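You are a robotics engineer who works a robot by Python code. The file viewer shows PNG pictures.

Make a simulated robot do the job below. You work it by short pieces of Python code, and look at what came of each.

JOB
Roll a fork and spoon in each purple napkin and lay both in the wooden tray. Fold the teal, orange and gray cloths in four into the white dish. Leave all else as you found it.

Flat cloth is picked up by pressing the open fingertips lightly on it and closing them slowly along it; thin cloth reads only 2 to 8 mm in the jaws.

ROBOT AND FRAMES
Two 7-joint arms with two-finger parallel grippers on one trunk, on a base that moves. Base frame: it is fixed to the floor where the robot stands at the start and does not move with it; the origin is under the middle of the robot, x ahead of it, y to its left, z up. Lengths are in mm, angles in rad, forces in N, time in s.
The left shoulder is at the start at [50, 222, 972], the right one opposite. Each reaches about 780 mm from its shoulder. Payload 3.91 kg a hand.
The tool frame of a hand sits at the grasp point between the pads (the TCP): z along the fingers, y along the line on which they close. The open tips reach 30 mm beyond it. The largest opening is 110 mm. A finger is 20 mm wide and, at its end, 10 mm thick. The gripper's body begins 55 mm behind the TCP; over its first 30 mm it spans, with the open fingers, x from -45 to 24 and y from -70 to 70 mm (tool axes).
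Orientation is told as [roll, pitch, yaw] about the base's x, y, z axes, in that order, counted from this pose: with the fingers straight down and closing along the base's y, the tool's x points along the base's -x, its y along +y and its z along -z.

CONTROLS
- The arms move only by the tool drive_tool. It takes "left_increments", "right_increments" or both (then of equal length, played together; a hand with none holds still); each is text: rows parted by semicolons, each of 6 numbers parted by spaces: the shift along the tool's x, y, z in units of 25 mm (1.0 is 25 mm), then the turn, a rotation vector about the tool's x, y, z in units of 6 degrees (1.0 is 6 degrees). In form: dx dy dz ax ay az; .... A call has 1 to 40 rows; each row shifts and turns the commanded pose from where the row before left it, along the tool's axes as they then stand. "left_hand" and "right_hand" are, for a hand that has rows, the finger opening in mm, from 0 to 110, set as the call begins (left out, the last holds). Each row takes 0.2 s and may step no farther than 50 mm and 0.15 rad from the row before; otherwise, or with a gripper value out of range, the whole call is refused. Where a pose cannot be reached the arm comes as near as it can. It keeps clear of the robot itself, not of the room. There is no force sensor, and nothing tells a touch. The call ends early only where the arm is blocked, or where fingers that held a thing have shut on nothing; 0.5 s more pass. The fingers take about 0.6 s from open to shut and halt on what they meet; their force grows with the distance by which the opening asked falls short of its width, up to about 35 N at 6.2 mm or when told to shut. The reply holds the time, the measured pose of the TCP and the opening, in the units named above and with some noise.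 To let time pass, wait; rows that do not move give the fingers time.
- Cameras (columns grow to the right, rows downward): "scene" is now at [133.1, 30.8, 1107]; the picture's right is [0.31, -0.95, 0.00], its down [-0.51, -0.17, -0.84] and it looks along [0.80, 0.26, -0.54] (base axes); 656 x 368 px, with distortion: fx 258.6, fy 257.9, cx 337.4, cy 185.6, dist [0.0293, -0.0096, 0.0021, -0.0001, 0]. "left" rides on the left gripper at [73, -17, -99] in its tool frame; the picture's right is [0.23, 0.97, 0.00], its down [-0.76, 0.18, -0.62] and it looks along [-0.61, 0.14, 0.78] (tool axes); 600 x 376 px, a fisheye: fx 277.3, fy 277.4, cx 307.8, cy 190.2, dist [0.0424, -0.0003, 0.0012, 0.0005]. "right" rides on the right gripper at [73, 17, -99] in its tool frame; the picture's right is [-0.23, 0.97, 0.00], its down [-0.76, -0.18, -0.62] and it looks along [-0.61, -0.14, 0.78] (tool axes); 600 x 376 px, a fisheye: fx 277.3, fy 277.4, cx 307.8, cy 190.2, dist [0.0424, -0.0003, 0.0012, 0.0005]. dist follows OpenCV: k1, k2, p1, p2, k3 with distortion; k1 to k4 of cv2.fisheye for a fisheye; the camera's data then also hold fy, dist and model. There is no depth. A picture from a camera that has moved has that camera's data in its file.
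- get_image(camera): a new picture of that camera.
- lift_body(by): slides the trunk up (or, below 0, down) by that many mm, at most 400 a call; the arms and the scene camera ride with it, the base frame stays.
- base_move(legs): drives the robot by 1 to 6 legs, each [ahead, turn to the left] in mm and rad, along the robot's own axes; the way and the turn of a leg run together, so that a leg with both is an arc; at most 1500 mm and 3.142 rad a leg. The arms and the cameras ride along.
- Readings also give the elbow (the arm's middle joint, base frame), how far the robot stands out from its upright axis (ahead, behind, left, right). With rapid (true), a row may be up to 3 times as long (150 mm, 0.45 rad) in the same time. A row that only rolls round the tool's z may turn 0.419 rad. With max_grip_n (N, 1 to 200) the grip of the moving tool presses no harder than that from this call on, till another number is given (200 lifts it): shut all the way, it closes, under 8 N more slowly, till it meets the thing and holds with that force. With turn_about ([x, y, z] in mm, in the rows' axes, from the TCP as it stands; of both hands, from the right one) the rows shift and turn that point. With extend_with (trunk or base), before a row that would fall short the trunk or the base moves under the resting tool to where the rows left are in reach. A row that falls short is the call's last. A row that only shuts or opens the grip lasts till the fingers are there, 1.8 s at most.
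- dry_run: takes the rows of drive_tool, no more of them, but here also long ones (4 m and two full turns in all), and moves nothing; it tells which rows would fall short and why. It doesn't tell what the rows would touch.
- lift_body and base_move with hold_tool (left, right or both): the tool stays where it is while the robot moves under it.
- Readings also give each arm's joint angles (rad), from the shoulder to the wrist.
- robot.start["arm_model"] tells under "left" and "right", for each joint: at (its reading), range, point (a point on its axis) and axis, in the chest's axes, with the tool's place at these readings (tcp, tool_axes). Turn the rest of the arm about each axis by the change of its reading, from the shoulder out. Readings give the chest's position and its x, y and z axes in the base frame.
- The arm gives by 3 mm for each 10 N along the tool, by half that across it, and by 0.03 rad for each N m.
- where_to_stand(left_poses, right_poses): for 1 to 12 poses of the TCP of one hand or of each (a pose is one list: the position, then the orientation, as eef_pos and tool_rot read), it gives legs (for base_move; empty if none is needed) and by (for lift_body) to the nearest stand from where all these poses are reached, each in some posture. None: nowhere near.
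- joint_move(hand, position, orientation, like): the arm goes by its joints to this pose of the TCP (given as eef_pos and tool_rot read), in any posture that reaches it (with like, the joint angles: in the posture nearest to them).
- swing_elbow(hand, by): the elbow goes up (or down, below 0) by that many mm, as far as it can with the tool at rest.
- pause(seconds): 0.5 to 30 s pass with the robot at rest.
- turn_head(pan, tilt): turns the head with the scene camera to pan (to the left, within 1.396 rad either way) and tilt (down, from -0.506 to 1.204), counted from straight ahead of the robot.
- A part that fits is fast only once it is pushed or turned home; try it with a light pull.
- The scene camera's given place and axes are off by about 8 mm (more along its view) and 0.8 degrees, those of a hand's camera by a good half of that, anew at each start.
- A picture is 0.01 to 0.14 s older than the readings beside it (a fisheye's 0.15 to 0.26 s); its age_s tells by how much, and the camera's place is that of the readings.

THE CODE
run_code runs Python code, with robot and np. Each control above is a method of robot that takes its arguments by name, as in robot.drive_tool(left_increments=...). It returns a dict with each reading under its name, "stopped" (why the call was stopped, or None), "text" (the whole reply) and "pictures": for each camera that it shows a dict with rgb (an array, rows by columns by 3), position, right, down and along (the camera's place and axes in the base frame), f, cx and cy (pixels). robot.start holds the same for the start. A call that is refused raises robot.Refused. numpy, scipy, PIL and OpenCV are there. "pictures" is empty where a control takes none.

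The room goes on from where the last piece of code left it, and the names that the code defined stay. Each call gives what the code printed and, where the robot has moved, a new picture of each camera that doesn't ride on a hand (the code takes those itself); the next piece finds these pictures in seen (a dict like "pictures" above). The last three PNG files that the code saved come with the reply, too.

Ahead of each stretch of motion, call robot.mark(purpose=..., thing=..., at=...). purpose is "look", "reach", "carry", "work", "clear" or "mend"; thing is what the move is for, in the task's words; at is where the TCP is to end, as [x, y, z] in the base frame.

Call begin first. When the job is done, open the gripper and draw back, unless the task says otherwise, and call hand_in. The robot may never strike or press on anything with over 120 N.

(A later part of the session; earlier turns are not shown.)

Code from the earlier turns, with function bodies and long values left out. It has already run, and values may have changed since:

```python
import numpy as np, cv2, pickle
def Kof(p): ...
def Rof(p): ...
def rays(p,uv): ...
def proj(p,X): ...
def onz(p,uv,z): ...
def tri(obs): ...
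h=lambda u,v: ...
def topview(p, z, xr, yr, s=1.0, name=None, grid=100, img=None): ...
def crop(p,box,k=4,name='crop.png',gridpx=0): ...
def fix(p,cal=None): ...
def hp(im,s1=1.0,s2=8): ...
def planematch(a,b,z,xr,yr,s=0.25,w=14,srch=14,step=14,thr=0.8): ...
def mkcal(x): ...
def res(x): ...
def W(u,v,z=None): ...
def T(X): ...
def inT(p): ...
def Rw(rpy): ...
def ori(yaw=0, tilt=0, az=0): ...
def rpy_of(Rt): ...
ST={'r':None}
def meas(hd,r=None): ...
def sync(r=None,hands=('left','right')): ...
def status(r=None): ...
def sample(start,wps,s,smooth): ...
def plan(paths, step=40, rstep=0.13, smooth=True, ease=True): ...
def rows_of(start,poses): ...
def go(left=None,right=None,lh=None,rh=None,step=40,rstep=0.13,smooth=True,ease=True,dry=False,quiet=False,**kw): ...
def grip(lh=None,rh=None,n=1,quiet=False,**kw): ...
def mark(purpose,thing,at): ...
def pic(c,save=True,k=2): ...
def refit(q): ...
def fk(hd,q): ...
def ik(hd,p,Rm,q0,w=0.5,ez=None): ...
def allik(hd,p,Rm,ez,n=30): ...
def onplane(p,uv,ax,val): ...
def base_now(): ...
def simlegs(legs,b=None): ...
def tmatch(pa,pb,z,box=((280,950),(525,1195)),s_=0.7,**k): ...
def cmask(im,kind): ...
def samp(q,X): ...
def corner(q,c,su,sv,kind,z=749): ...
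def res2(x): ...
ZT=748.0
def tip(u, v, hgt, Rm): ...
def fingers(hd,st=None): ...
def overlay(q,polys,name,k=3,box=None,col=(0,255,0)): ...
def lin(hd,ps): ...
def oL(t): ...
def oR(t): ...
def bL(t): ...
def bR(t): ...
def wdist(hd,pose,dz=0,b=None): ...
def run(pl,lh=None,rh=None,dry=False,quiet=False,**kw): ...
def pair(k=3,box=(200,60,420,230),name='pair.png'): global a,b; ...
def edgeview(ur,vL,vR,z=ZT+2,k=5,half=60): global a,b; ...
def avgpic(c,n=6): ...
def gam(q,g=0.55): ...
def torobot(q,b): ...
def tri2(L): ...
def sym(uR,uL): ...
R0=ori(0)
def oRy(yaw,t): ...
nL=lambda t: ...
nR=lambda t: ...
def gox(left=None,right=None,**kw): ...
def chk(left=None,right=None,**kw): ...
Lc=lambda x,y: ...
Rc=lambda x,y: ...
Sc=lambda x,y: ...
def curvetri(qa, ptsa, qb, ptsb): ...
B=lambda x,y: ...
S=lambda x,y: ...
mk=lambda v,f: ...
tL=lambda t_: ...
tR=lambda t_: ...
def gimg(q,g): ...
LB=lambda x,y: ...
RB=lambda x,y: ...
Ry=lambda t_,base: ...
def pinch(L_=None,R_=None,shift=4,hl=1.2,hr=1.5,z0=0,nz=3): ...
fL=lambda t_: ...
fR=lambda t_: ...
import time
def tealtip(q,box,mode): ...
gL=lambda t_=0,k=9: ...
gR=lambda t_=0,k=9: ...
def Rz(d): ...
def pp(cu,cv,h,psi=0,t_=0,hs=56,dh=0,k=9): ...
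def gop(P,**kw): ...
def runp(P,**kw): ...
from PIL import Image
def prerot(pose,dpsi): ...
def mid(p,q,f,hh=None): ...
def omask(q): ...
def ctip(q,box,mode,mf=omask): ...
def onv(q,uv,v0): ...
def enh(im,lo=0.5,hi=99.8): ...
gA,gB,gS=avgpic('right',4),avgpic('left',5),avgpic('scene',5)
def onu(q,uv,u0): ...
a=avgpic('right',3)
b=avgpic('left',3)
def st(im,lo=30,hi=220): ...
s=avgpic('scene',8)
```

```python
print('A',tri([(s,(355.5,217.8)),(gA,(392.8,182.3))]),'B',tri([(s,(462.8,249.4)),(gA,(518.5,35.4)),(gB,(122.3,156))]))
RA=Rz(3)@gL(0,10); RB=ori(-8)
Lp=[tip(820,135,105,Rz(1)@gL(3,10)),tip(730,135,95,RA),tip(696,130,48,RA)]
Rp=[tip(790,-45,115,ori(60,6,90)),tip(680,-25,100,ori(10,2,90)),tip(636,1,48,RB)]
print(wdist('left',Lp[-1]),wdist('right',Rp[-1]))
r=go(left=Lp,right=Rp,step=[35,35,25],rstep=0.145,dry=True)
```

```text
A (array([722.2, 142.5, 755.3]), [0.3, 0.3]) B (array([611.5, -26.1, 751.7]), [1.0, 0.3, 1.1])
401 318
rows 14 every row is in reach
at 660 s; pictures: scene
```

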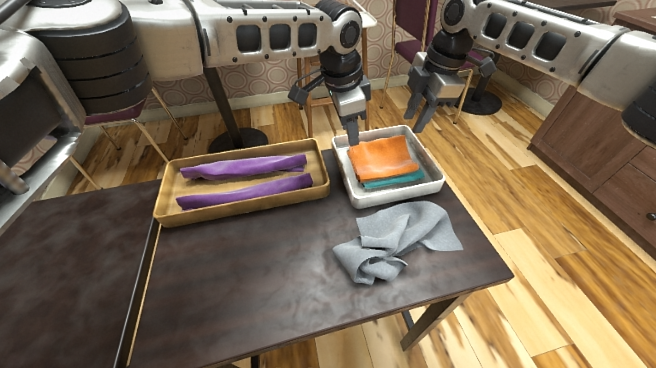

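```python
Lp=[tip(820,132,105,Rz(1)@gL(3,10)),tip(728,130,92,RA),tip(696,125,42,RA)]
Rp=[tip(790,-45,115,ori(60,6,90)),tip(675,-25,100,ori(10,2,90)),tip(631,0,42,RB)]
mark('reach','gray cloth: two corners',tip(694,124,2,RA)[0])
gox(left=Lp,right=Rp,step=[35,35,25],rstep=0.145,lh=38,rh=38)
a=avgpic('right',4); b=avgpic('left',5); s=avgpic('scene',3)
pair(2,(100,0,500,300))
i1=topview(b,ZT+4,(630,750),(70,190),6,None,10); i2=topview(a,ZT+3,(580,700),(-50,70),6,None,10)
Image.fromarray(np.hstack([i1,i2])).save('e.png')
```

```text
left T [694.8 130.4 819.7] err [-1.   0.2  0.2] [-0.1  0.2 -0. ] open 38.4 q [ 1.66  0.19 -1.92  1.74  1.55 -1.06  0.29] elb [ 733.  433. 1102.]
right T [630.7   0.2 819.6] err [-0.3  0.2 -0.4] [-0.2  0.   0. ] open 39.0 q [ 1.33  0.92 -1.57  2.14  1.35 -1.5   1.11] elb [ 452. -225. 1036.]
t 662.9 base T [334.6 267.2] -14.6 chest z 1083.1 stopped None
at 663 s; pictures: scene, pair.png, e.png
```

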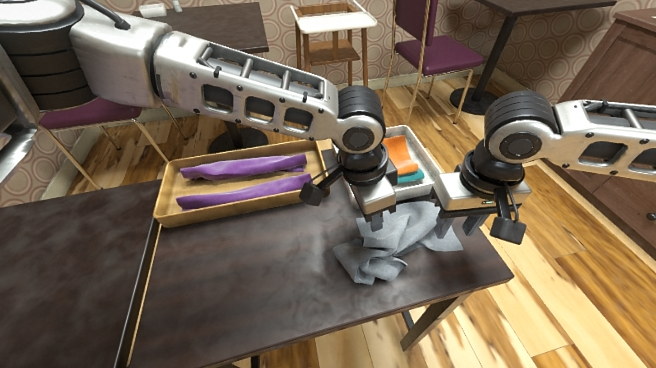

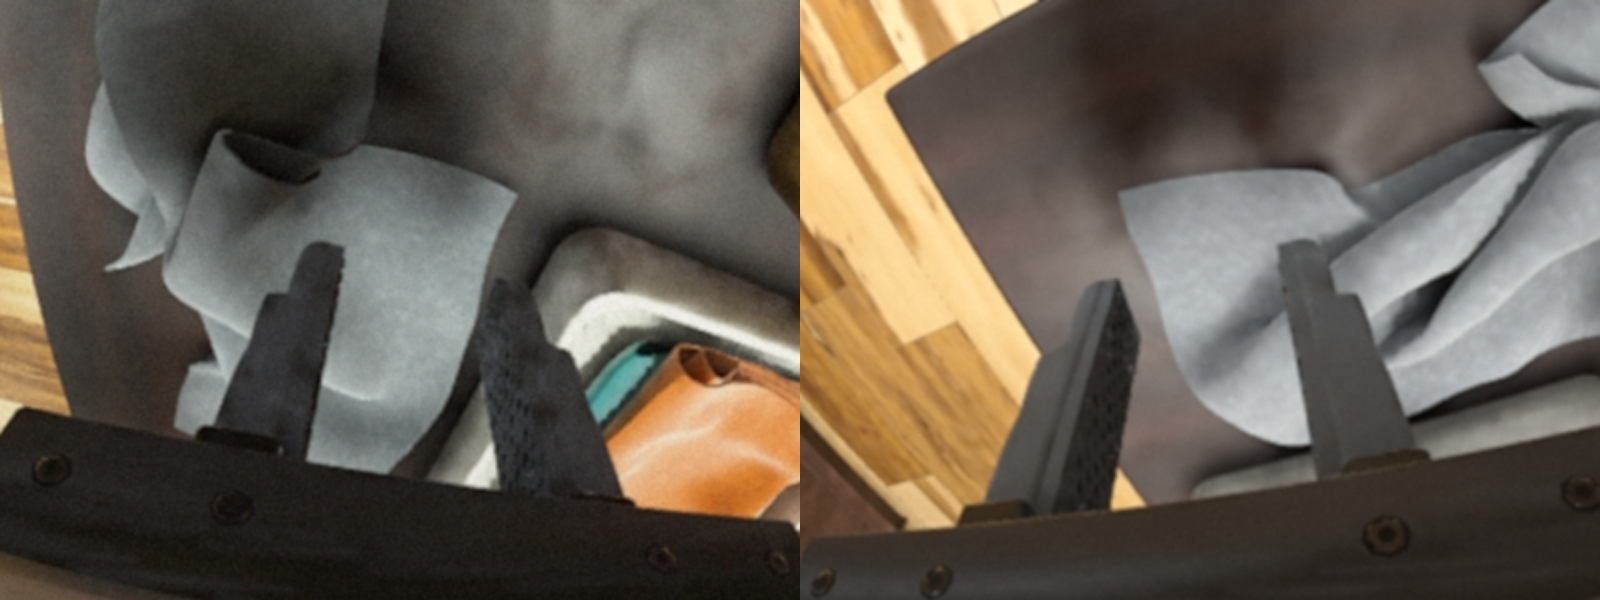

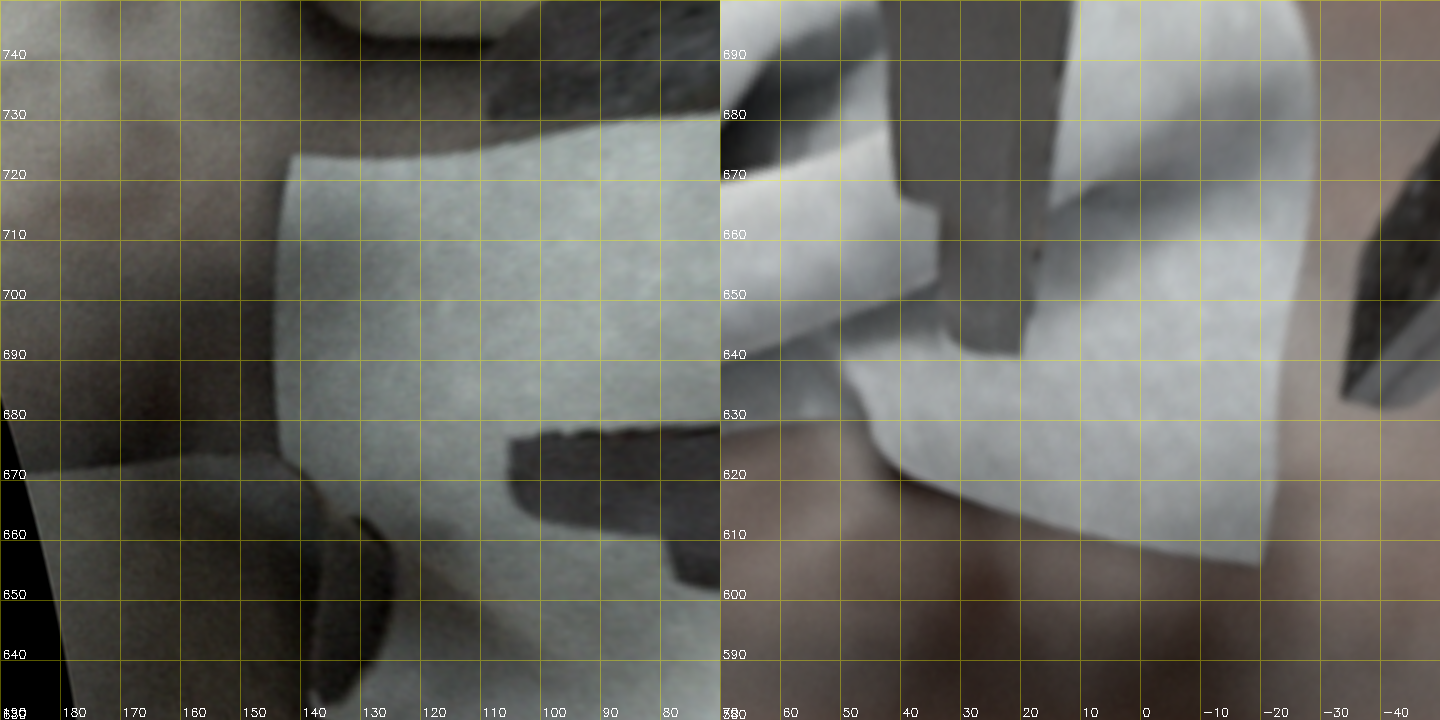

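```python
RA=Rz(1)@gL(0,8)
gox(left=[tip(694.5,125,18,RA)],right=[tip(628.5,6,18,RB)],step=18,quiet=True)
pinch(L_=(694.5,125,RA,(-1,0)),R_=(628.5,6,RB,(0.139,0.99)),hl=1.8,hr=1.2,shift=2,nz=4)
pair(3,(180,20,440,240))
```

```text
left err [-1.3 -0.4 -0. ]
right err [-1.2 -0.1  0. ]
left err [-0.9 -0.5  2.9]
right err [ 0.  -0.3  2.4]
left T [691.7 128.5 782.2] err [-0.7 -0.6  2.7] [-0.4 -0.1  0.2] open 2.9 q [ 1.6   0.14 -1.98  1.68  1.51 -1.03  0.27] elb [ 732.  419. 1083.]
right T [628.9   7.5 781.7] err [ 0.1 -0.4  2.5] [-0.  -0.3 -0.1] open 2.9 q [ 1.24  0.89 -1.61  2.11  1.24 -1.43  1.13] elb [ 455. -219. 1018.]
t 668.8 base T [334.6 267.2] -14.6 chest z 1083.6 stopped None
at 669 s; pictures: scene, pair.png
```

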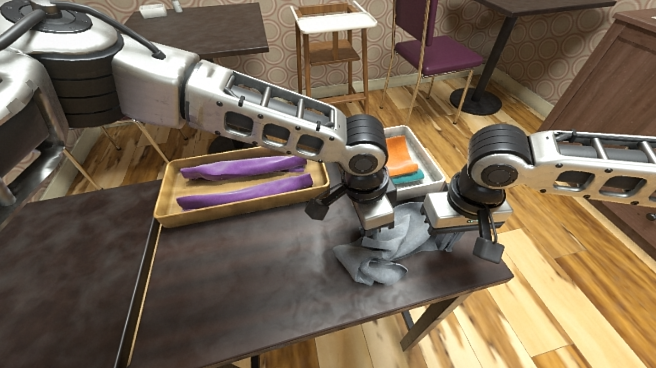

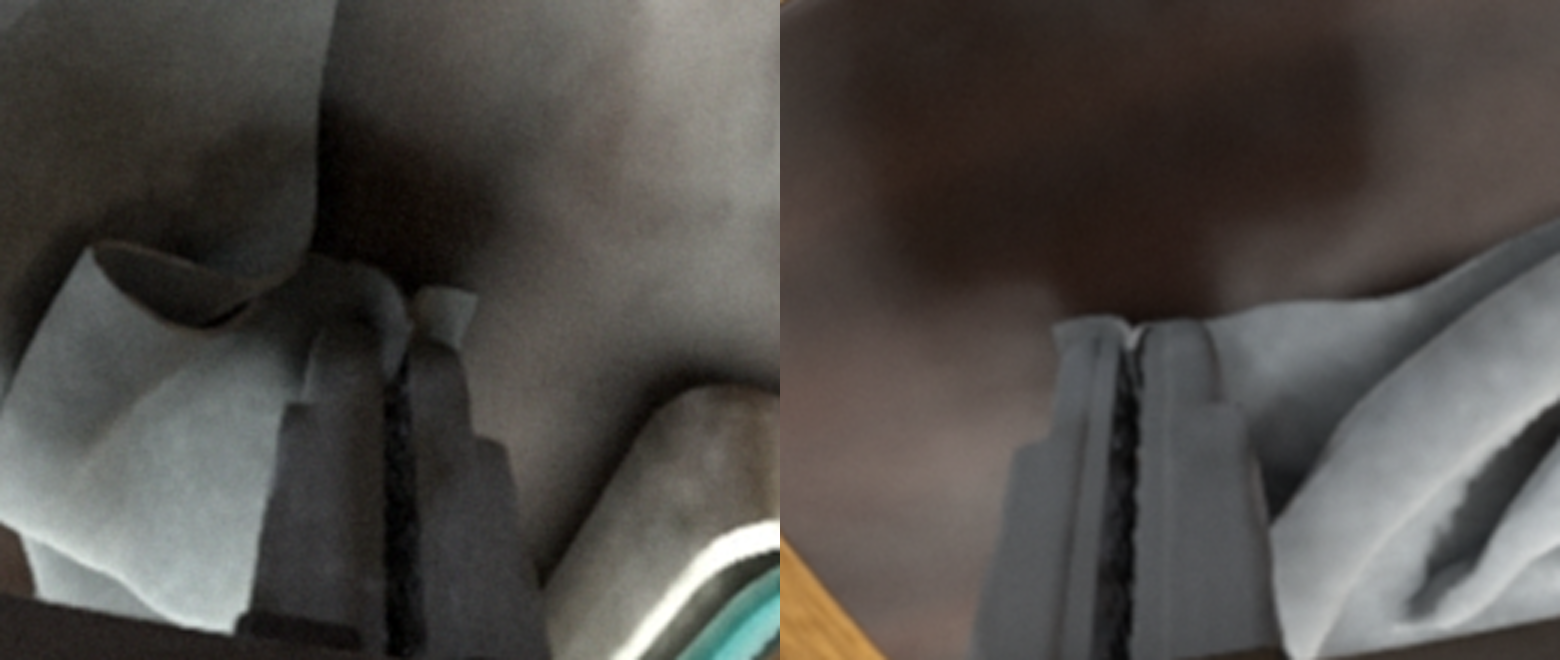

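```python
bn=base_now(); c0=np.array(bn[:2]); dpsi=55-np.degrees(bn[2])
FL=tip(381,625,298,fL(15)); FR=tip(599,625,298,fR(15))
PL,PR=prerot(FL,dpsi),prerot(FR,dpsi)
Lp=[tip(690,138,40,Rz(2)@gL(0,7)),tip(675,188,130,Rz(8)@gL(4,4)),tip(668,268,230,Rz(15)@gL(11,1)),PL]
Rp=[tip(636,0,40,ori(15)),tip(670,2,130,ori(62,4,5)),tip(712,62,230,ori(95,11,15)),PR]
for l,r_ in zip(Lp,Rp): print(l[0].round(),r_[0].round(),np.linalg.norm((l[0]+30*l[1][:,2])-(r_[0]+30*r_[1][:,2])).round())
mark('work','gray cloth: first fold',tip(376,728,243,fL(18))[0])
gox(left=Lp,right=Rp,step=[16,28,30,28],rstep=0.14,lh=0,rh=0,max_grip_n=15)
time.sleep(1.0)
s=avgpic('scene',2)
pair(1,(0,0,600,376))
```

```text
[690. 142. 818.] [636.   0. 818.] 148.0
[673. 190. 908.] [668.   2. 908.] 186.0
[ 662.  267. 1007.] [ 706.   61. 1007.] 211.0
[ 679.  346. 1075.] [ 755.  141. 1075.] 218.0
left T [ 678.9  345.7 1075.1] err [0.  0.  0.1] [ 0.   0.3 -0.3] open 2.6 q [ 2.34  0.77 -1.68  2.21  2.03 -1.71  0.43] elb [ 647.  616. 1239.]
right T [ 755.3  141.1 1074.8] err [ 0.5 -0.2 -0.2] [-0.1 -0.1 -0.1] open 2.6 q [ 1.83  0.35 -1.31  1.64  1.67 -1.7  -0.86] elb [ 571. -110. 1162.]
t 673.1 base T [334.6 267.1] -14.6 chest z 1083.0 stopped None
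at 674 s; pictures: scene, pair.png
```

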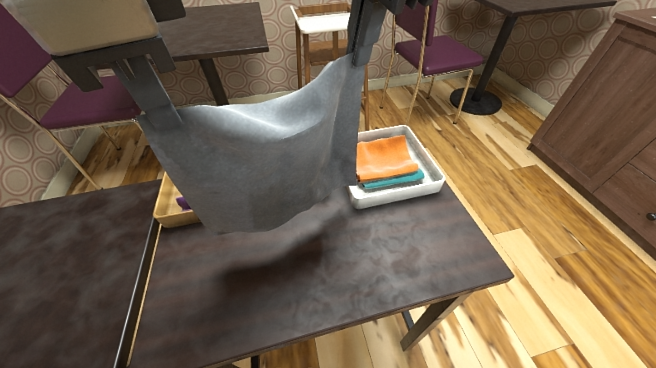

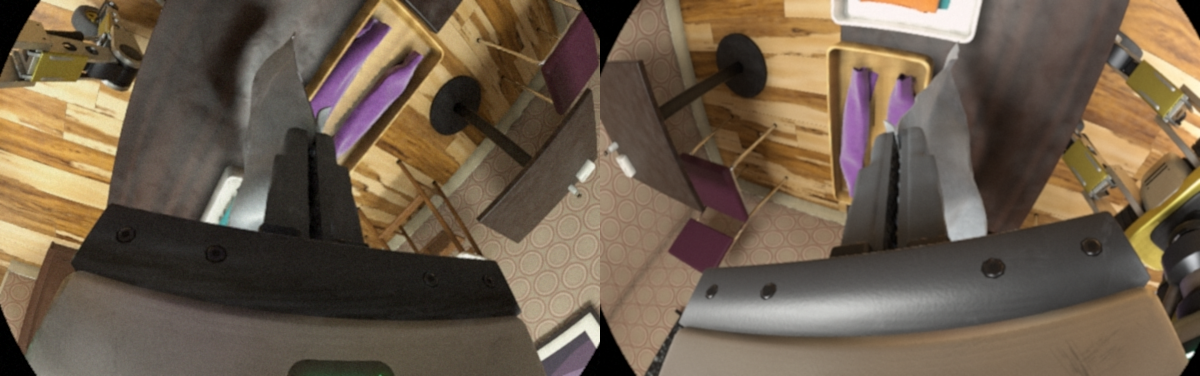

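```python
r=robot.base_move(legs=[[0,np.radians(55)-base_now()[2]]]); sync(r); status()
time.sleep(2.0)
s=avgpic('scene',4); a=avgpic('right',3); b=avgpic('left',3)
crop(s,(110,30,400,290),4,'c.png',20)
Image.fromarray(np.hstack([crop(b,(200,0,400,250),3.5,'x.png',20),crop(a,(240,0,440,250),3.5,'x.png',20)])).save('pair.png')
```

```text
left T [ 384.2  618.9 1074.9] err [0. 0. 0.] [0. 0. 0.] open 2.6 q [ 2.34  0.77 -1.68  2.21  2.03 -1.71  0.44] elb [ 121.  685. 1239.]
right T [ 602.1  617.9 1074.4] err [0. 0. 0.] [0. 0. 0.] open 2.6 q [ 1.83  0.35 -1.31  1.64  1.67 -1.7  -0.86] elb [ 772.  357. 1161.]
t 679.6 base T [333.9 271.3] 54.3 chest z 1083.0 stopped None
at 681 s; pictures: scene, c.png, x.png, pair.png
```

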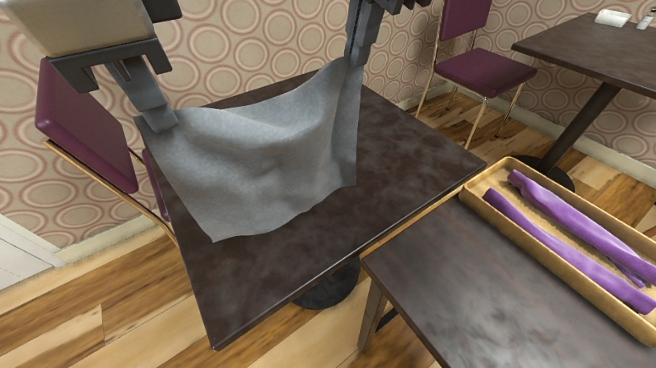

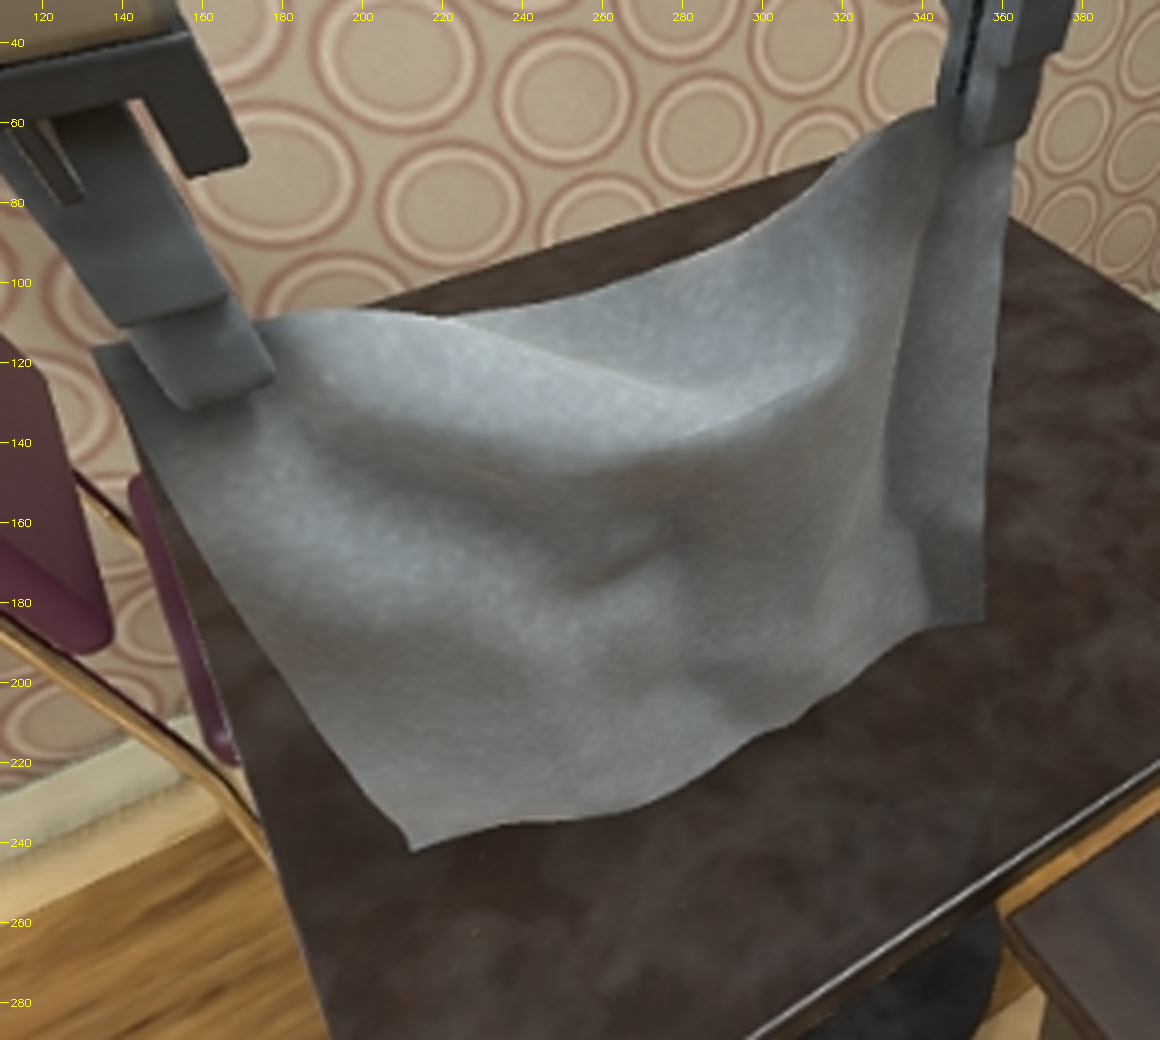

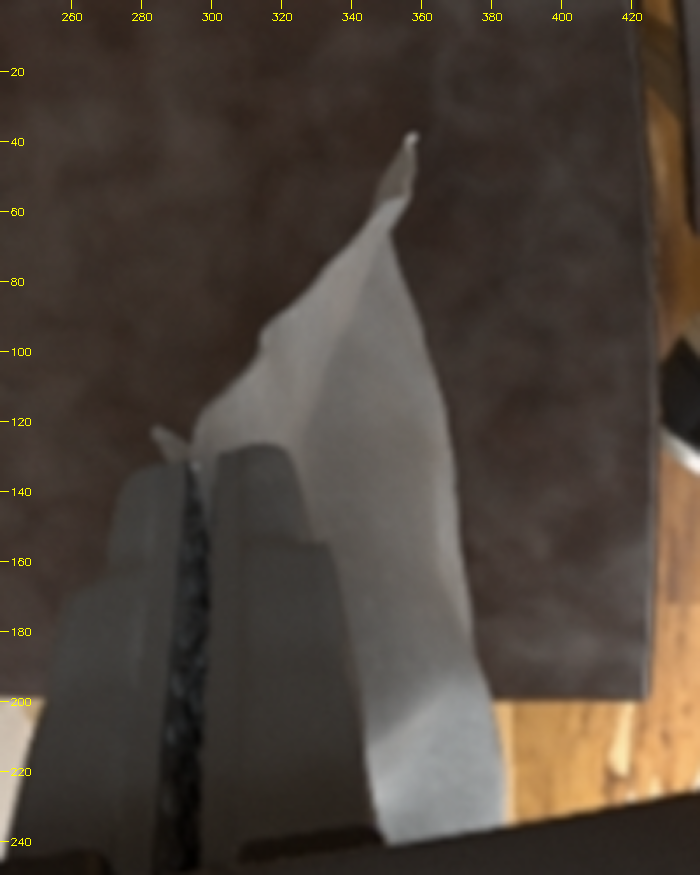

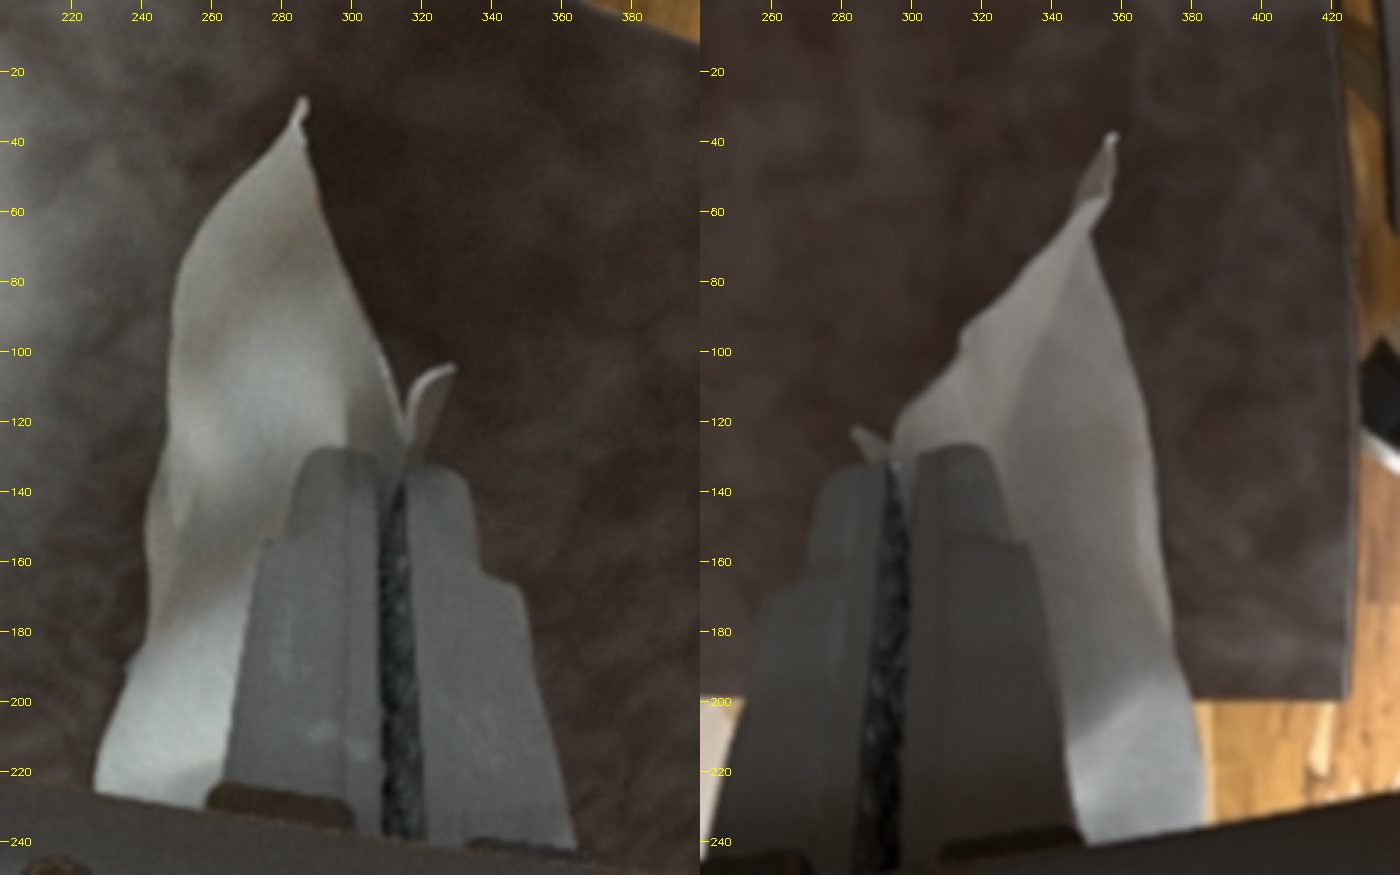

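```python
cl=tri([(s,(212.3,242)),(b,(286.3,27.5))]); cr=tri([(s,(355.3,185)),(a,(357.8,37.5))]); print(cl,cr)
print('top-left',tri([(s,(132.5,116.5)),(b,(329.5,104.5))]))
low=np.array([(212.3,242),(225,238.5),(240,235.5),(256,234.3),(272,230),(288,221),(300,213.5),(308,210),(320,201),(332,191),(342,186),(355.3,185)],float)
f=np.sin(np.linspace(0,np.pi,len(low)))
for dz in (0,-6,-12):
    X=np.array([onz(s,p[None],cl[0][2]+(cr[0][2]-cl[0][2])*i/11+dz*ff)[0] for i,(p,ff) in enumerate(zip(low,f))])
    print(dz,np.linalg.norm(np.diff(X,axis=0),axis=1).sum().round(), X[:,:2].round().tolist())
top=np.array([(172,109.5),(195,106.5),(220,108.5),(245,105),(270,98),(295,88),(312,75),(325,64),(343,56)],float)
for v0 in (625,635,645):
    X=onv(s,top,v0); print(v0,np.linalg.norm(np.diff(X,axis=0),axis=1).sum().round(),X[:,[0,2]].round().tolist())
```

```text
(array([350.3, 656.7, 811.1]), [0.8, 0.8]) (array([612.8, 621.2, 806.9]), [0.8, 0.8])
top-left (array([ 361.6,  634.3, 1051.1]), [2.9, 2.9])
0 275.0 [[350.0, 656.0], [368.0, 651.0], [390.0, 642.0], [412.0, 629.0], [437.0, 622.0], [467.0, 622.0], [492.0, 624.0], [507.0, 623.0], [536.0, 628.0], [567.0, 635.0], [590.0, 634.0], [612.0, 622.0]]
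-6 274.0 [[350.0, 656.0], [368.0, 652.0], [390.0, 645.0], [412.0, 633.0], [438.0, 625.0], [468.0, 626.0], [493.0, 628.0], [509.0, 627.0], [537.0, 631.0], [568.0, 637.0], [591.0, 636.0], [612.0, 622.0]]
-12 275.0 [[350.0, 656.0], [368.0, 653.0], [390.0, 647.0], [412.0, 636.0], [438.0, 629.0], [469.0, 630.0], [495.0, 632.0], [510.0, 630.0], [539.0, 634.0], [570.0, 640.0], [592.0, 637.0], [612.0, 622.0]]
625 195.0 [[394.0, 1053.0], [413.0, 1050.0], [433.0, 1040.0], [458.0, 1035.0], [486.0, 1034.0], [517.0, 1036.0], [540.0, 1044.0], [558.0, 1051.0], [584.0, 1054.0]]
635 203.0 [[394.0, 1048.0], [413.0, 1044.0], [434.0, 1035.0], [460.0, 1029.0], [489.0, 1028.0], [522.0, 1030.0], [546.0, 1038.0], [565.0, 1046.0], [591.0, 1049.0]]
645 211.0 [[394.0, 1043.0], [414.0, 1039.0], [436.0, 1029.0], [462.0, 1024.0], [492.0, 1022.0], [526.0, 1024.0], [551.0, 1033.0], [571.0, 1041.0], [598.0, 1044.0]]
at 681 s; pictures: none, as the robot has not moved
```

```python
uL,uR=370,608
gox(left=[tip(374,690,285,fL(17)),tip(uL,728,262,fL(18)),tip(uL,734,252,fL(18))],right=[tip(606,690,285,fR(17)),tip(uR,728,262,fR(18)),tip(uR,734,252,fR(18))],step=[20,13,6])
time.sleep(1.5)
s=avgpic('scene',4); a=avgpic('right',3); b=avgpic('left',3)
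crop(s,(110,30,400,290),4,'c.png',20)
Image.fromarray(np.hstack([crop(b,(200,0,400,250),3.5,'x.png',20),crop(a,(240,0,440,250),3.5,'x.png',20)])).save('pair.png')
import os; os.remove('x.png')
```

```text
left T [ 369.9  725.2 1028.2] err [-0.1  0.5 -0.3] [-0.1 -0.2 -0. ] open 2.6 q [ 2.17  0.96 -1.8   2.12  1.69 -1.67  0.16] elb [  83.  701. 1186.]
right T [ 607.7  725.1 1028.6] err [-0.3  0.4  0.1] [-0.1 -0.   0. ] open 2.6 q [ 1.74  0.11 -1.38  1.2   1.51 -1.55 -1.09] elb [ 724.  413. 1136.]
t 683.2 base T [333.9 271.3] 54.3 chest z 1083.0 stopped None
at 685 s; pictures: scene, c.png, pair.png
```

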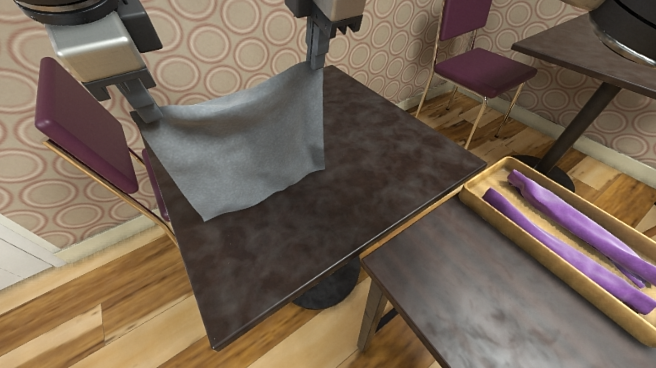

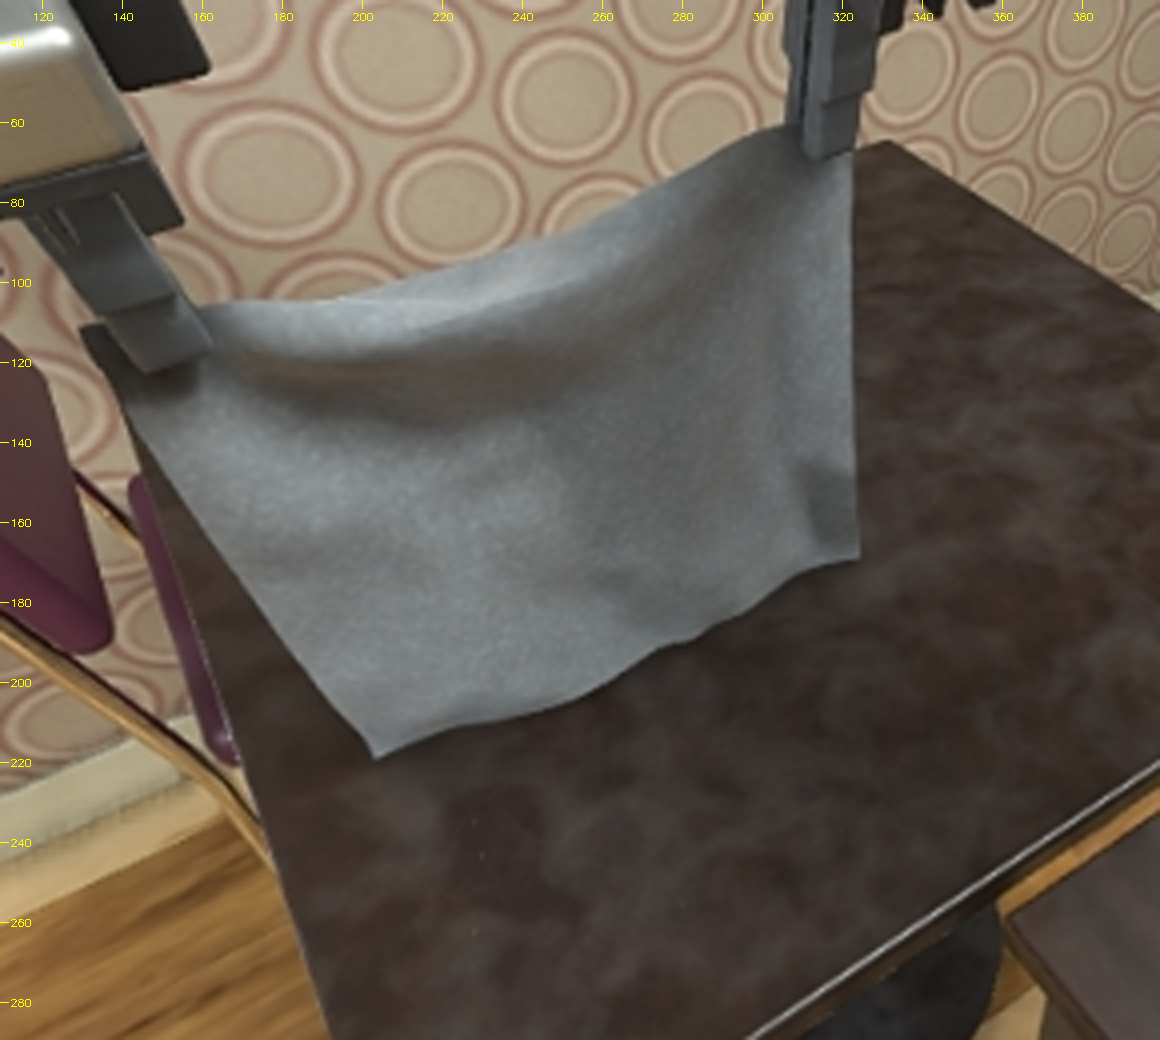

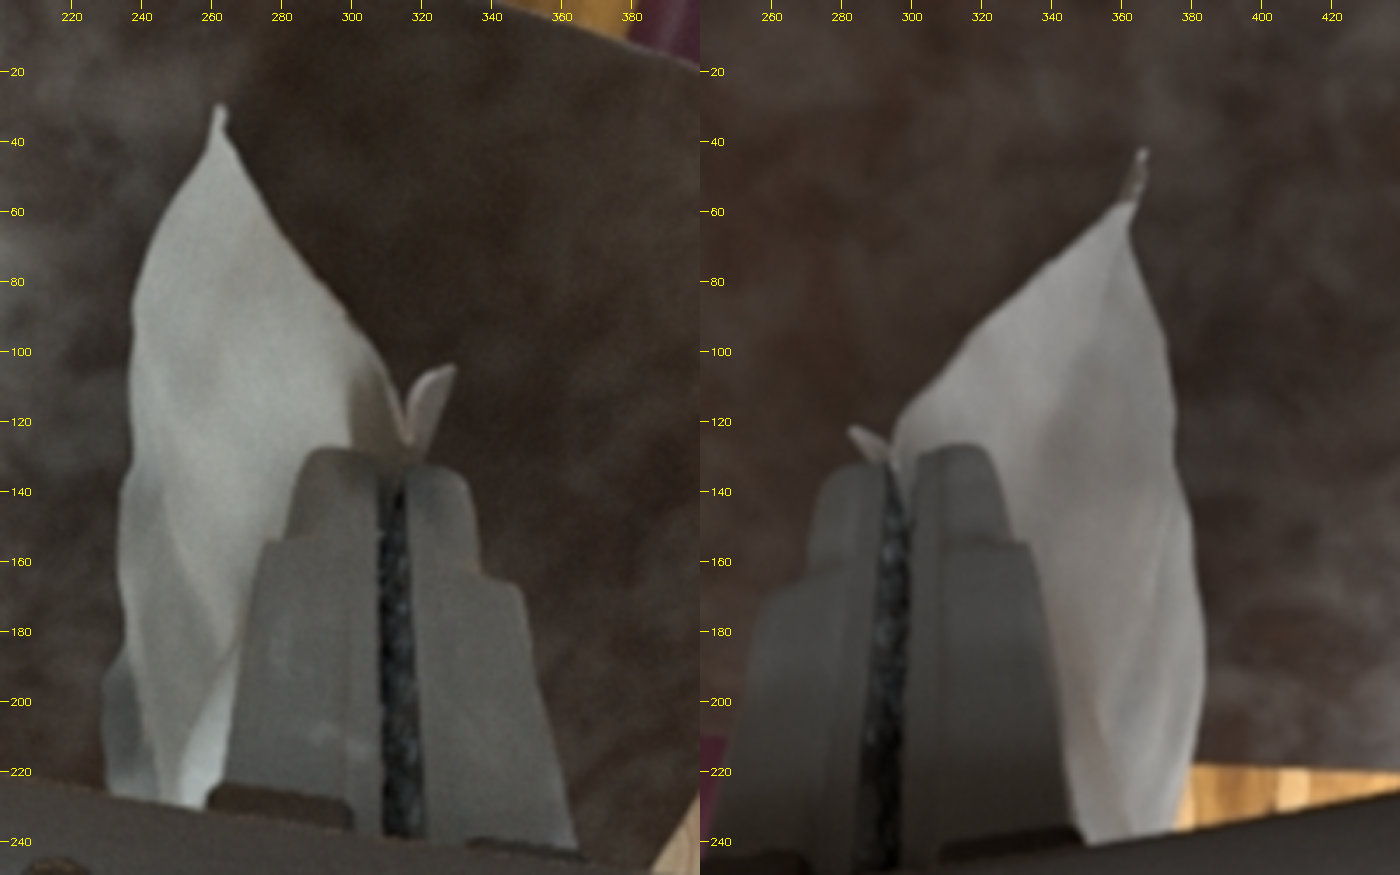

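```python
print(tri([(s,(203,218.7)),(b,(262.5,29.5))]),tri([(s,(324,169)),(a,(366.3,42))]))
uL,uR=368,610
P=[(725,244,17),(704,227,15),(645,164,6),(570,88,-5)]
gox(left=[tip(uL,v,h,fL(t_)) for v,h,t_ in P],right=[tip(uR,v,h,fR(t_)) for v,h,t_ in P],step=[8,13,24,26])
s=avgpic('scene',3)
topview(s,ZT+2,(300,700),(520,800),2.5,'top.png',50)
pair(1,(0,0,600,376))
i1=topview(b,ZT+2,(320,440),(540,780),3.5,None,20); i2=topview(a,ZT+2,(540,660),(540,780),3.5,None,20)
Image.fromarray(np.vstack([i2,i1])).save('e.png')
```

```text
(array([345.1, 748.5, 769.3]), [0.1, 0.1]) (array([610.8, 732.7, 760. ]), [1.1, 1.1])
left T [368.  572.6 866.2] err [ 0.  -0.   0.3] [-0.1 -0.3 -0. ] open 2.6 q [ 1.83  0.86 -1.96  2.43  1.61 -1.26  0.57] elb [ 125.  727. 1128.]
right T [609.9 572.5 865.4] err [-0.1 -0.1 -0.5] [ 0.1 -0.1 -0.2] open 2.6 q [ 1.51  0.38 -1.59  1.71  1.56 -1.61 -0.85] elb [ 784.  358. 1065.]
t 688.4 base T [333.9 271.3] 54.3 chest z 1083.1 stopped None
at 689 s; pictures: scene, top.png, pair.png, e.png
```

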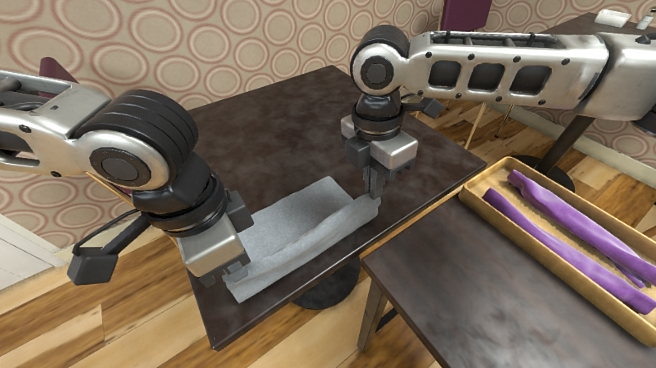

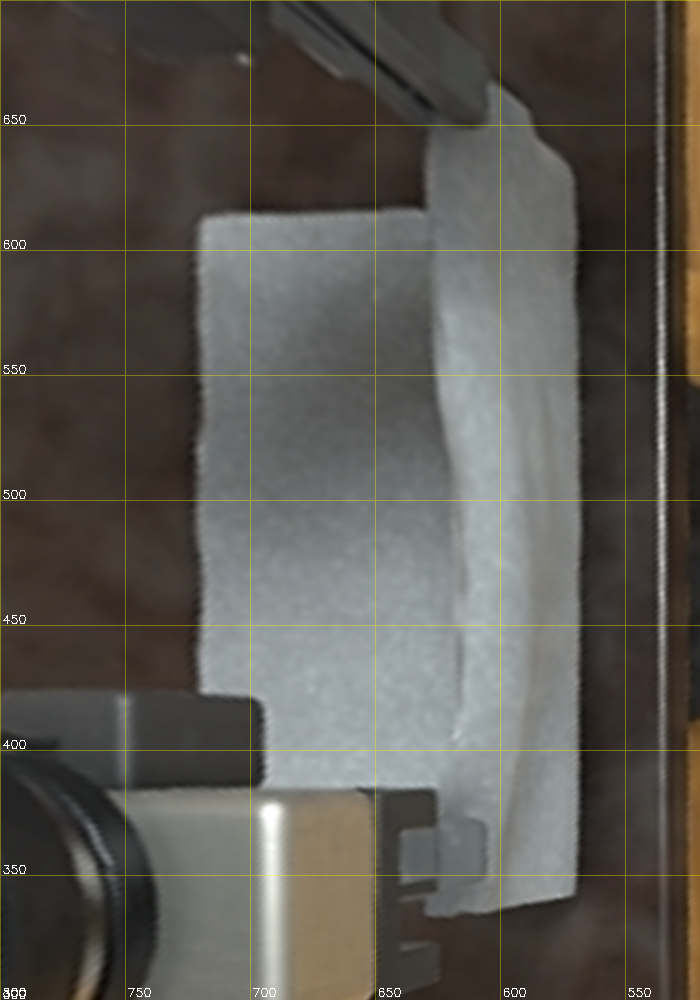

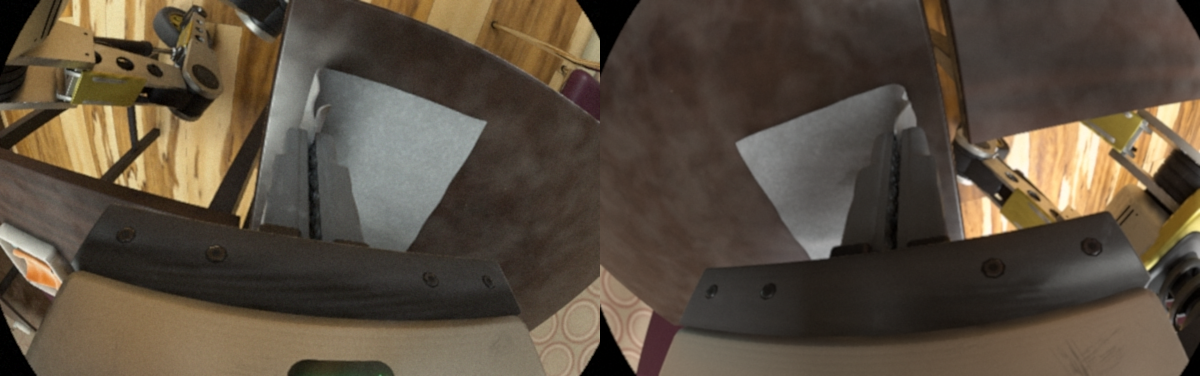

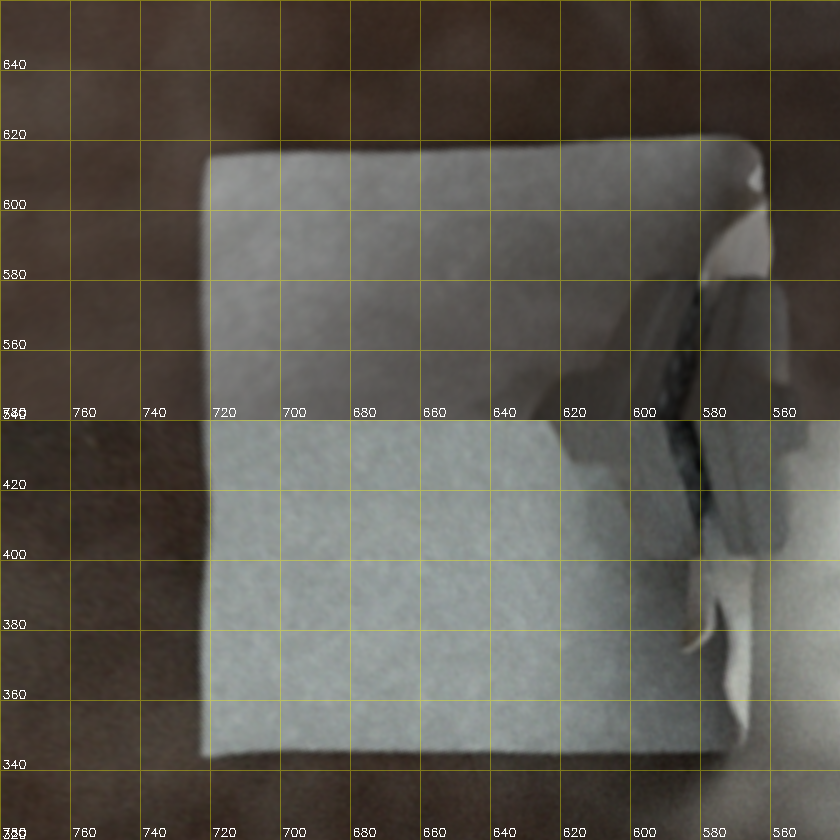

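```python
P=[(367,600,85,-8),(366.5,640,62,-2),(366,666,34,10),(366,670,23,15)]
gox(left=[tip(u,v,h,fL(t_)) for u,v,h,t_ in P],right=[tip(u+240,v,h,fR(t_)) for u,v,h,t_ in P],step=[22,24,18,9],rstep=0.12)
s=avgpic('scene',3)
crop(s,(190,150,400,330),5,'c.png')
pair(2,(100,0,500,300))
i1=topview(b,ZT+2,(320,440),(550,750),4,None,20); i2=topview(a,ZT+2,(540,660),(550,750),4,None,20)
Image.fromarray(np.vstack([i2,i1])).save('e.png')
```

```text
left T [366.3 661.7 799.9] err [ 0.3 -0.6 -0.1] [-0.2 -0.2 -0. ] open 2.6 q [ 1.71  0.84 -2.14  2.31  1.08 -1.31  0.62] elb [ 130.  732. 1101.]
right T [605.5 662.1 800.2] err [-0.5 -0.1  0.2] [0.1 0.  0. ] open 2.6 q [ 1.37  0.3  -1.64  1.55  1.21 -1.24 -0.88] elb [ 764.  375. 1024.]
t 690.6 base T [333.9 271.3] 54.3 chest z 1082.8 stopped None
at 691 s; pictures: scene, c.png, pair.png, e.png
```

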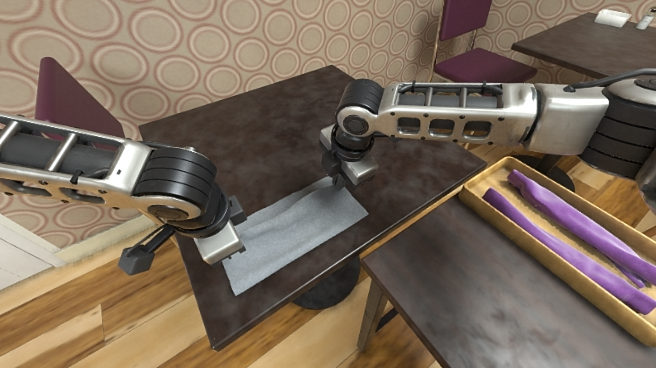

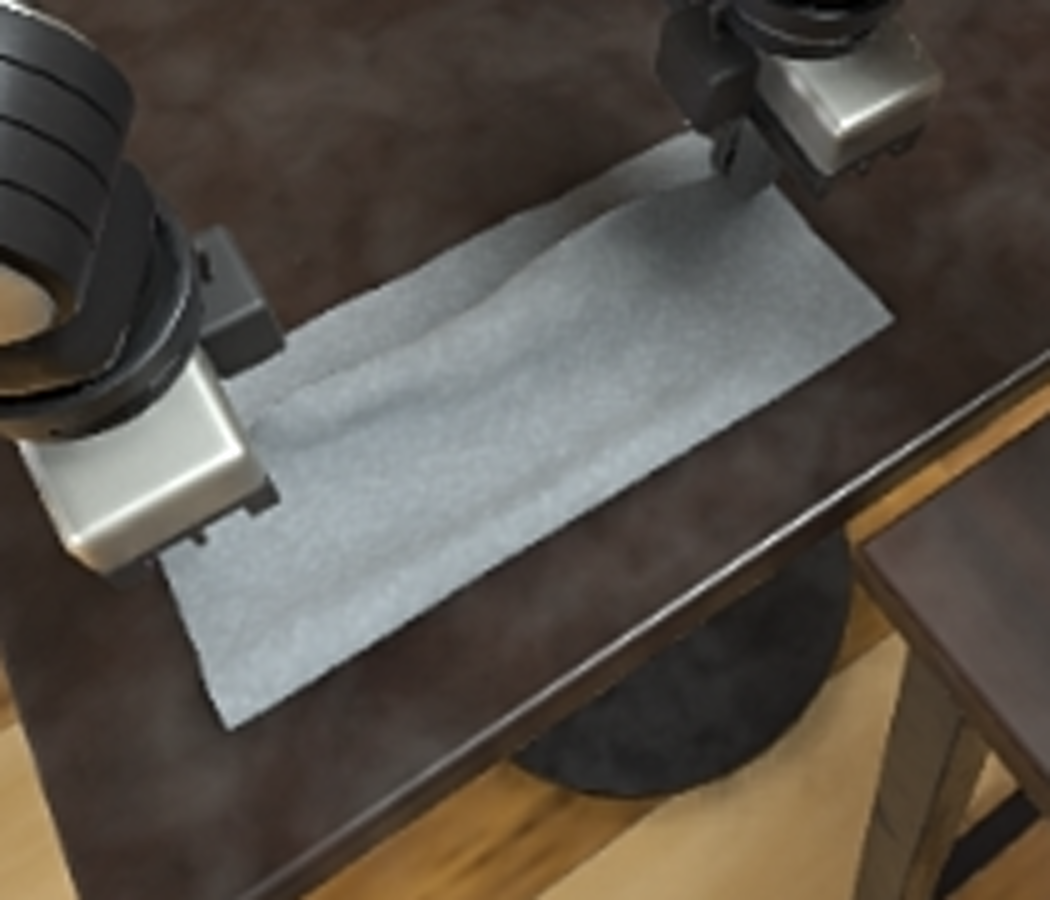

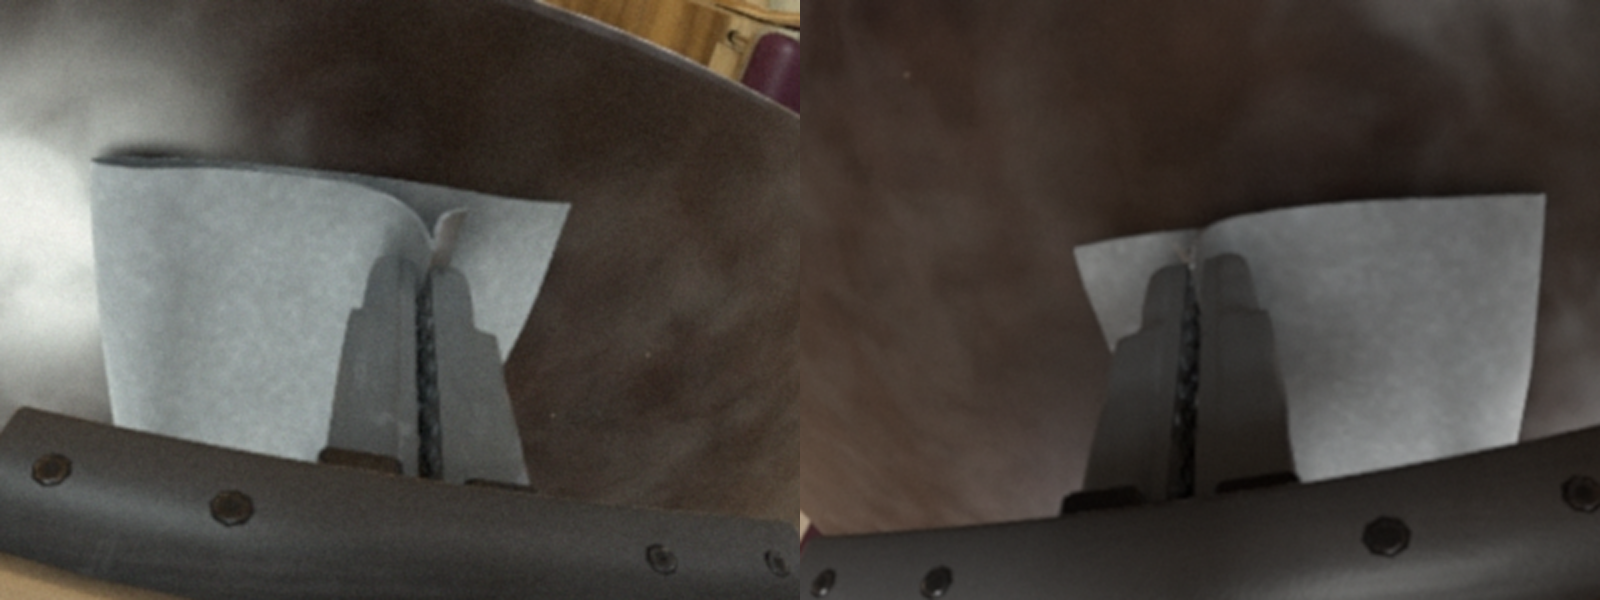

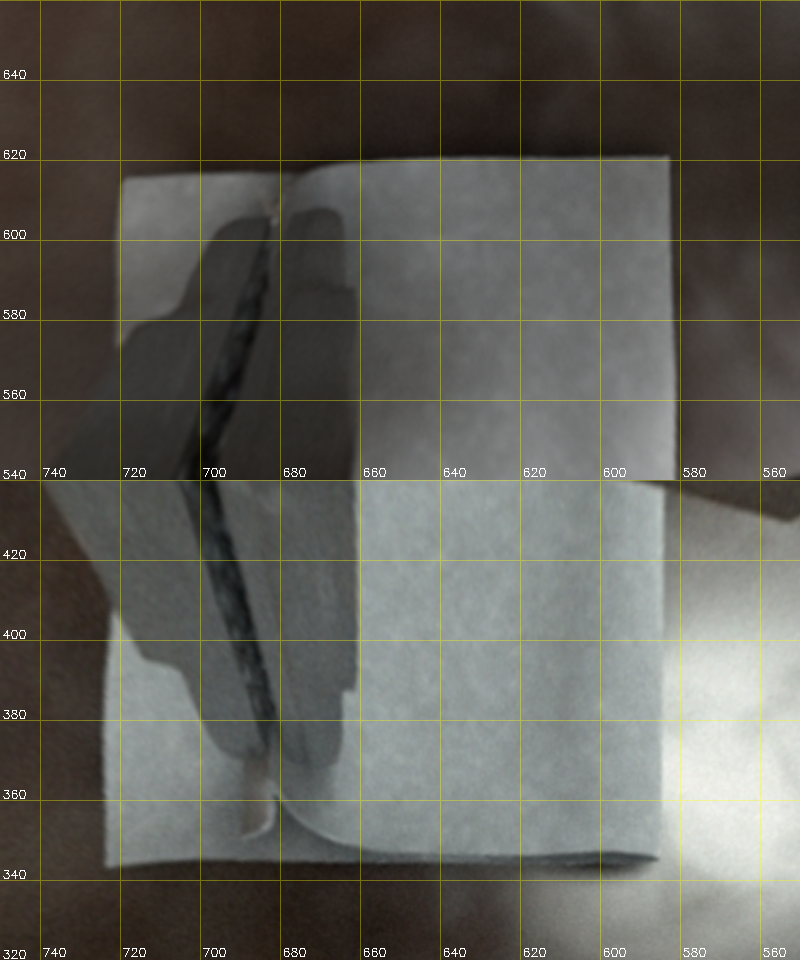

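```python
gox(left=[tip(365,670,20,fL(15)),tip(365,669,17,fL(12))],right=[tip(605.5,671,14,fR(14)),tip(605,669,7.5,fR(5))],step=[7,6],rstep=0.1,quiet=True)
mark('clear','gray cloth',tip(366,682,45,R0)[0])
run({'left':[tip(365,v,17,fL(12)) for v in (673,678,682)],'right':[tip(605,v,7.5+i*0.7,fR(5)) for i,v in enumerate((674,681,686))]},lh=38,rh=38,quiet=True)
gox(left=[tip(368,684,45,fL(4))],right=[tip(605,684,45,fR(2))],step=20,quiet=True)
s=avgpic('scene',3); a=avgpic('right',3); b=avgpic('left',4)
i1=topview(b,ZT+3,(320,440),(550,750),4,None,20); i2=topview(a,ZT+3,(540,660),(550,750),4,None,20)
Image.fromarray(st(np.vstack([i2,i1]),30,190)).save('e.png')
pair(2,(100,0,500,300))
crop(s,(205,165,385,305),6,'c.png')
```

```text
at 694 s; pictures: scene, e.png, pair.png, c.png
```

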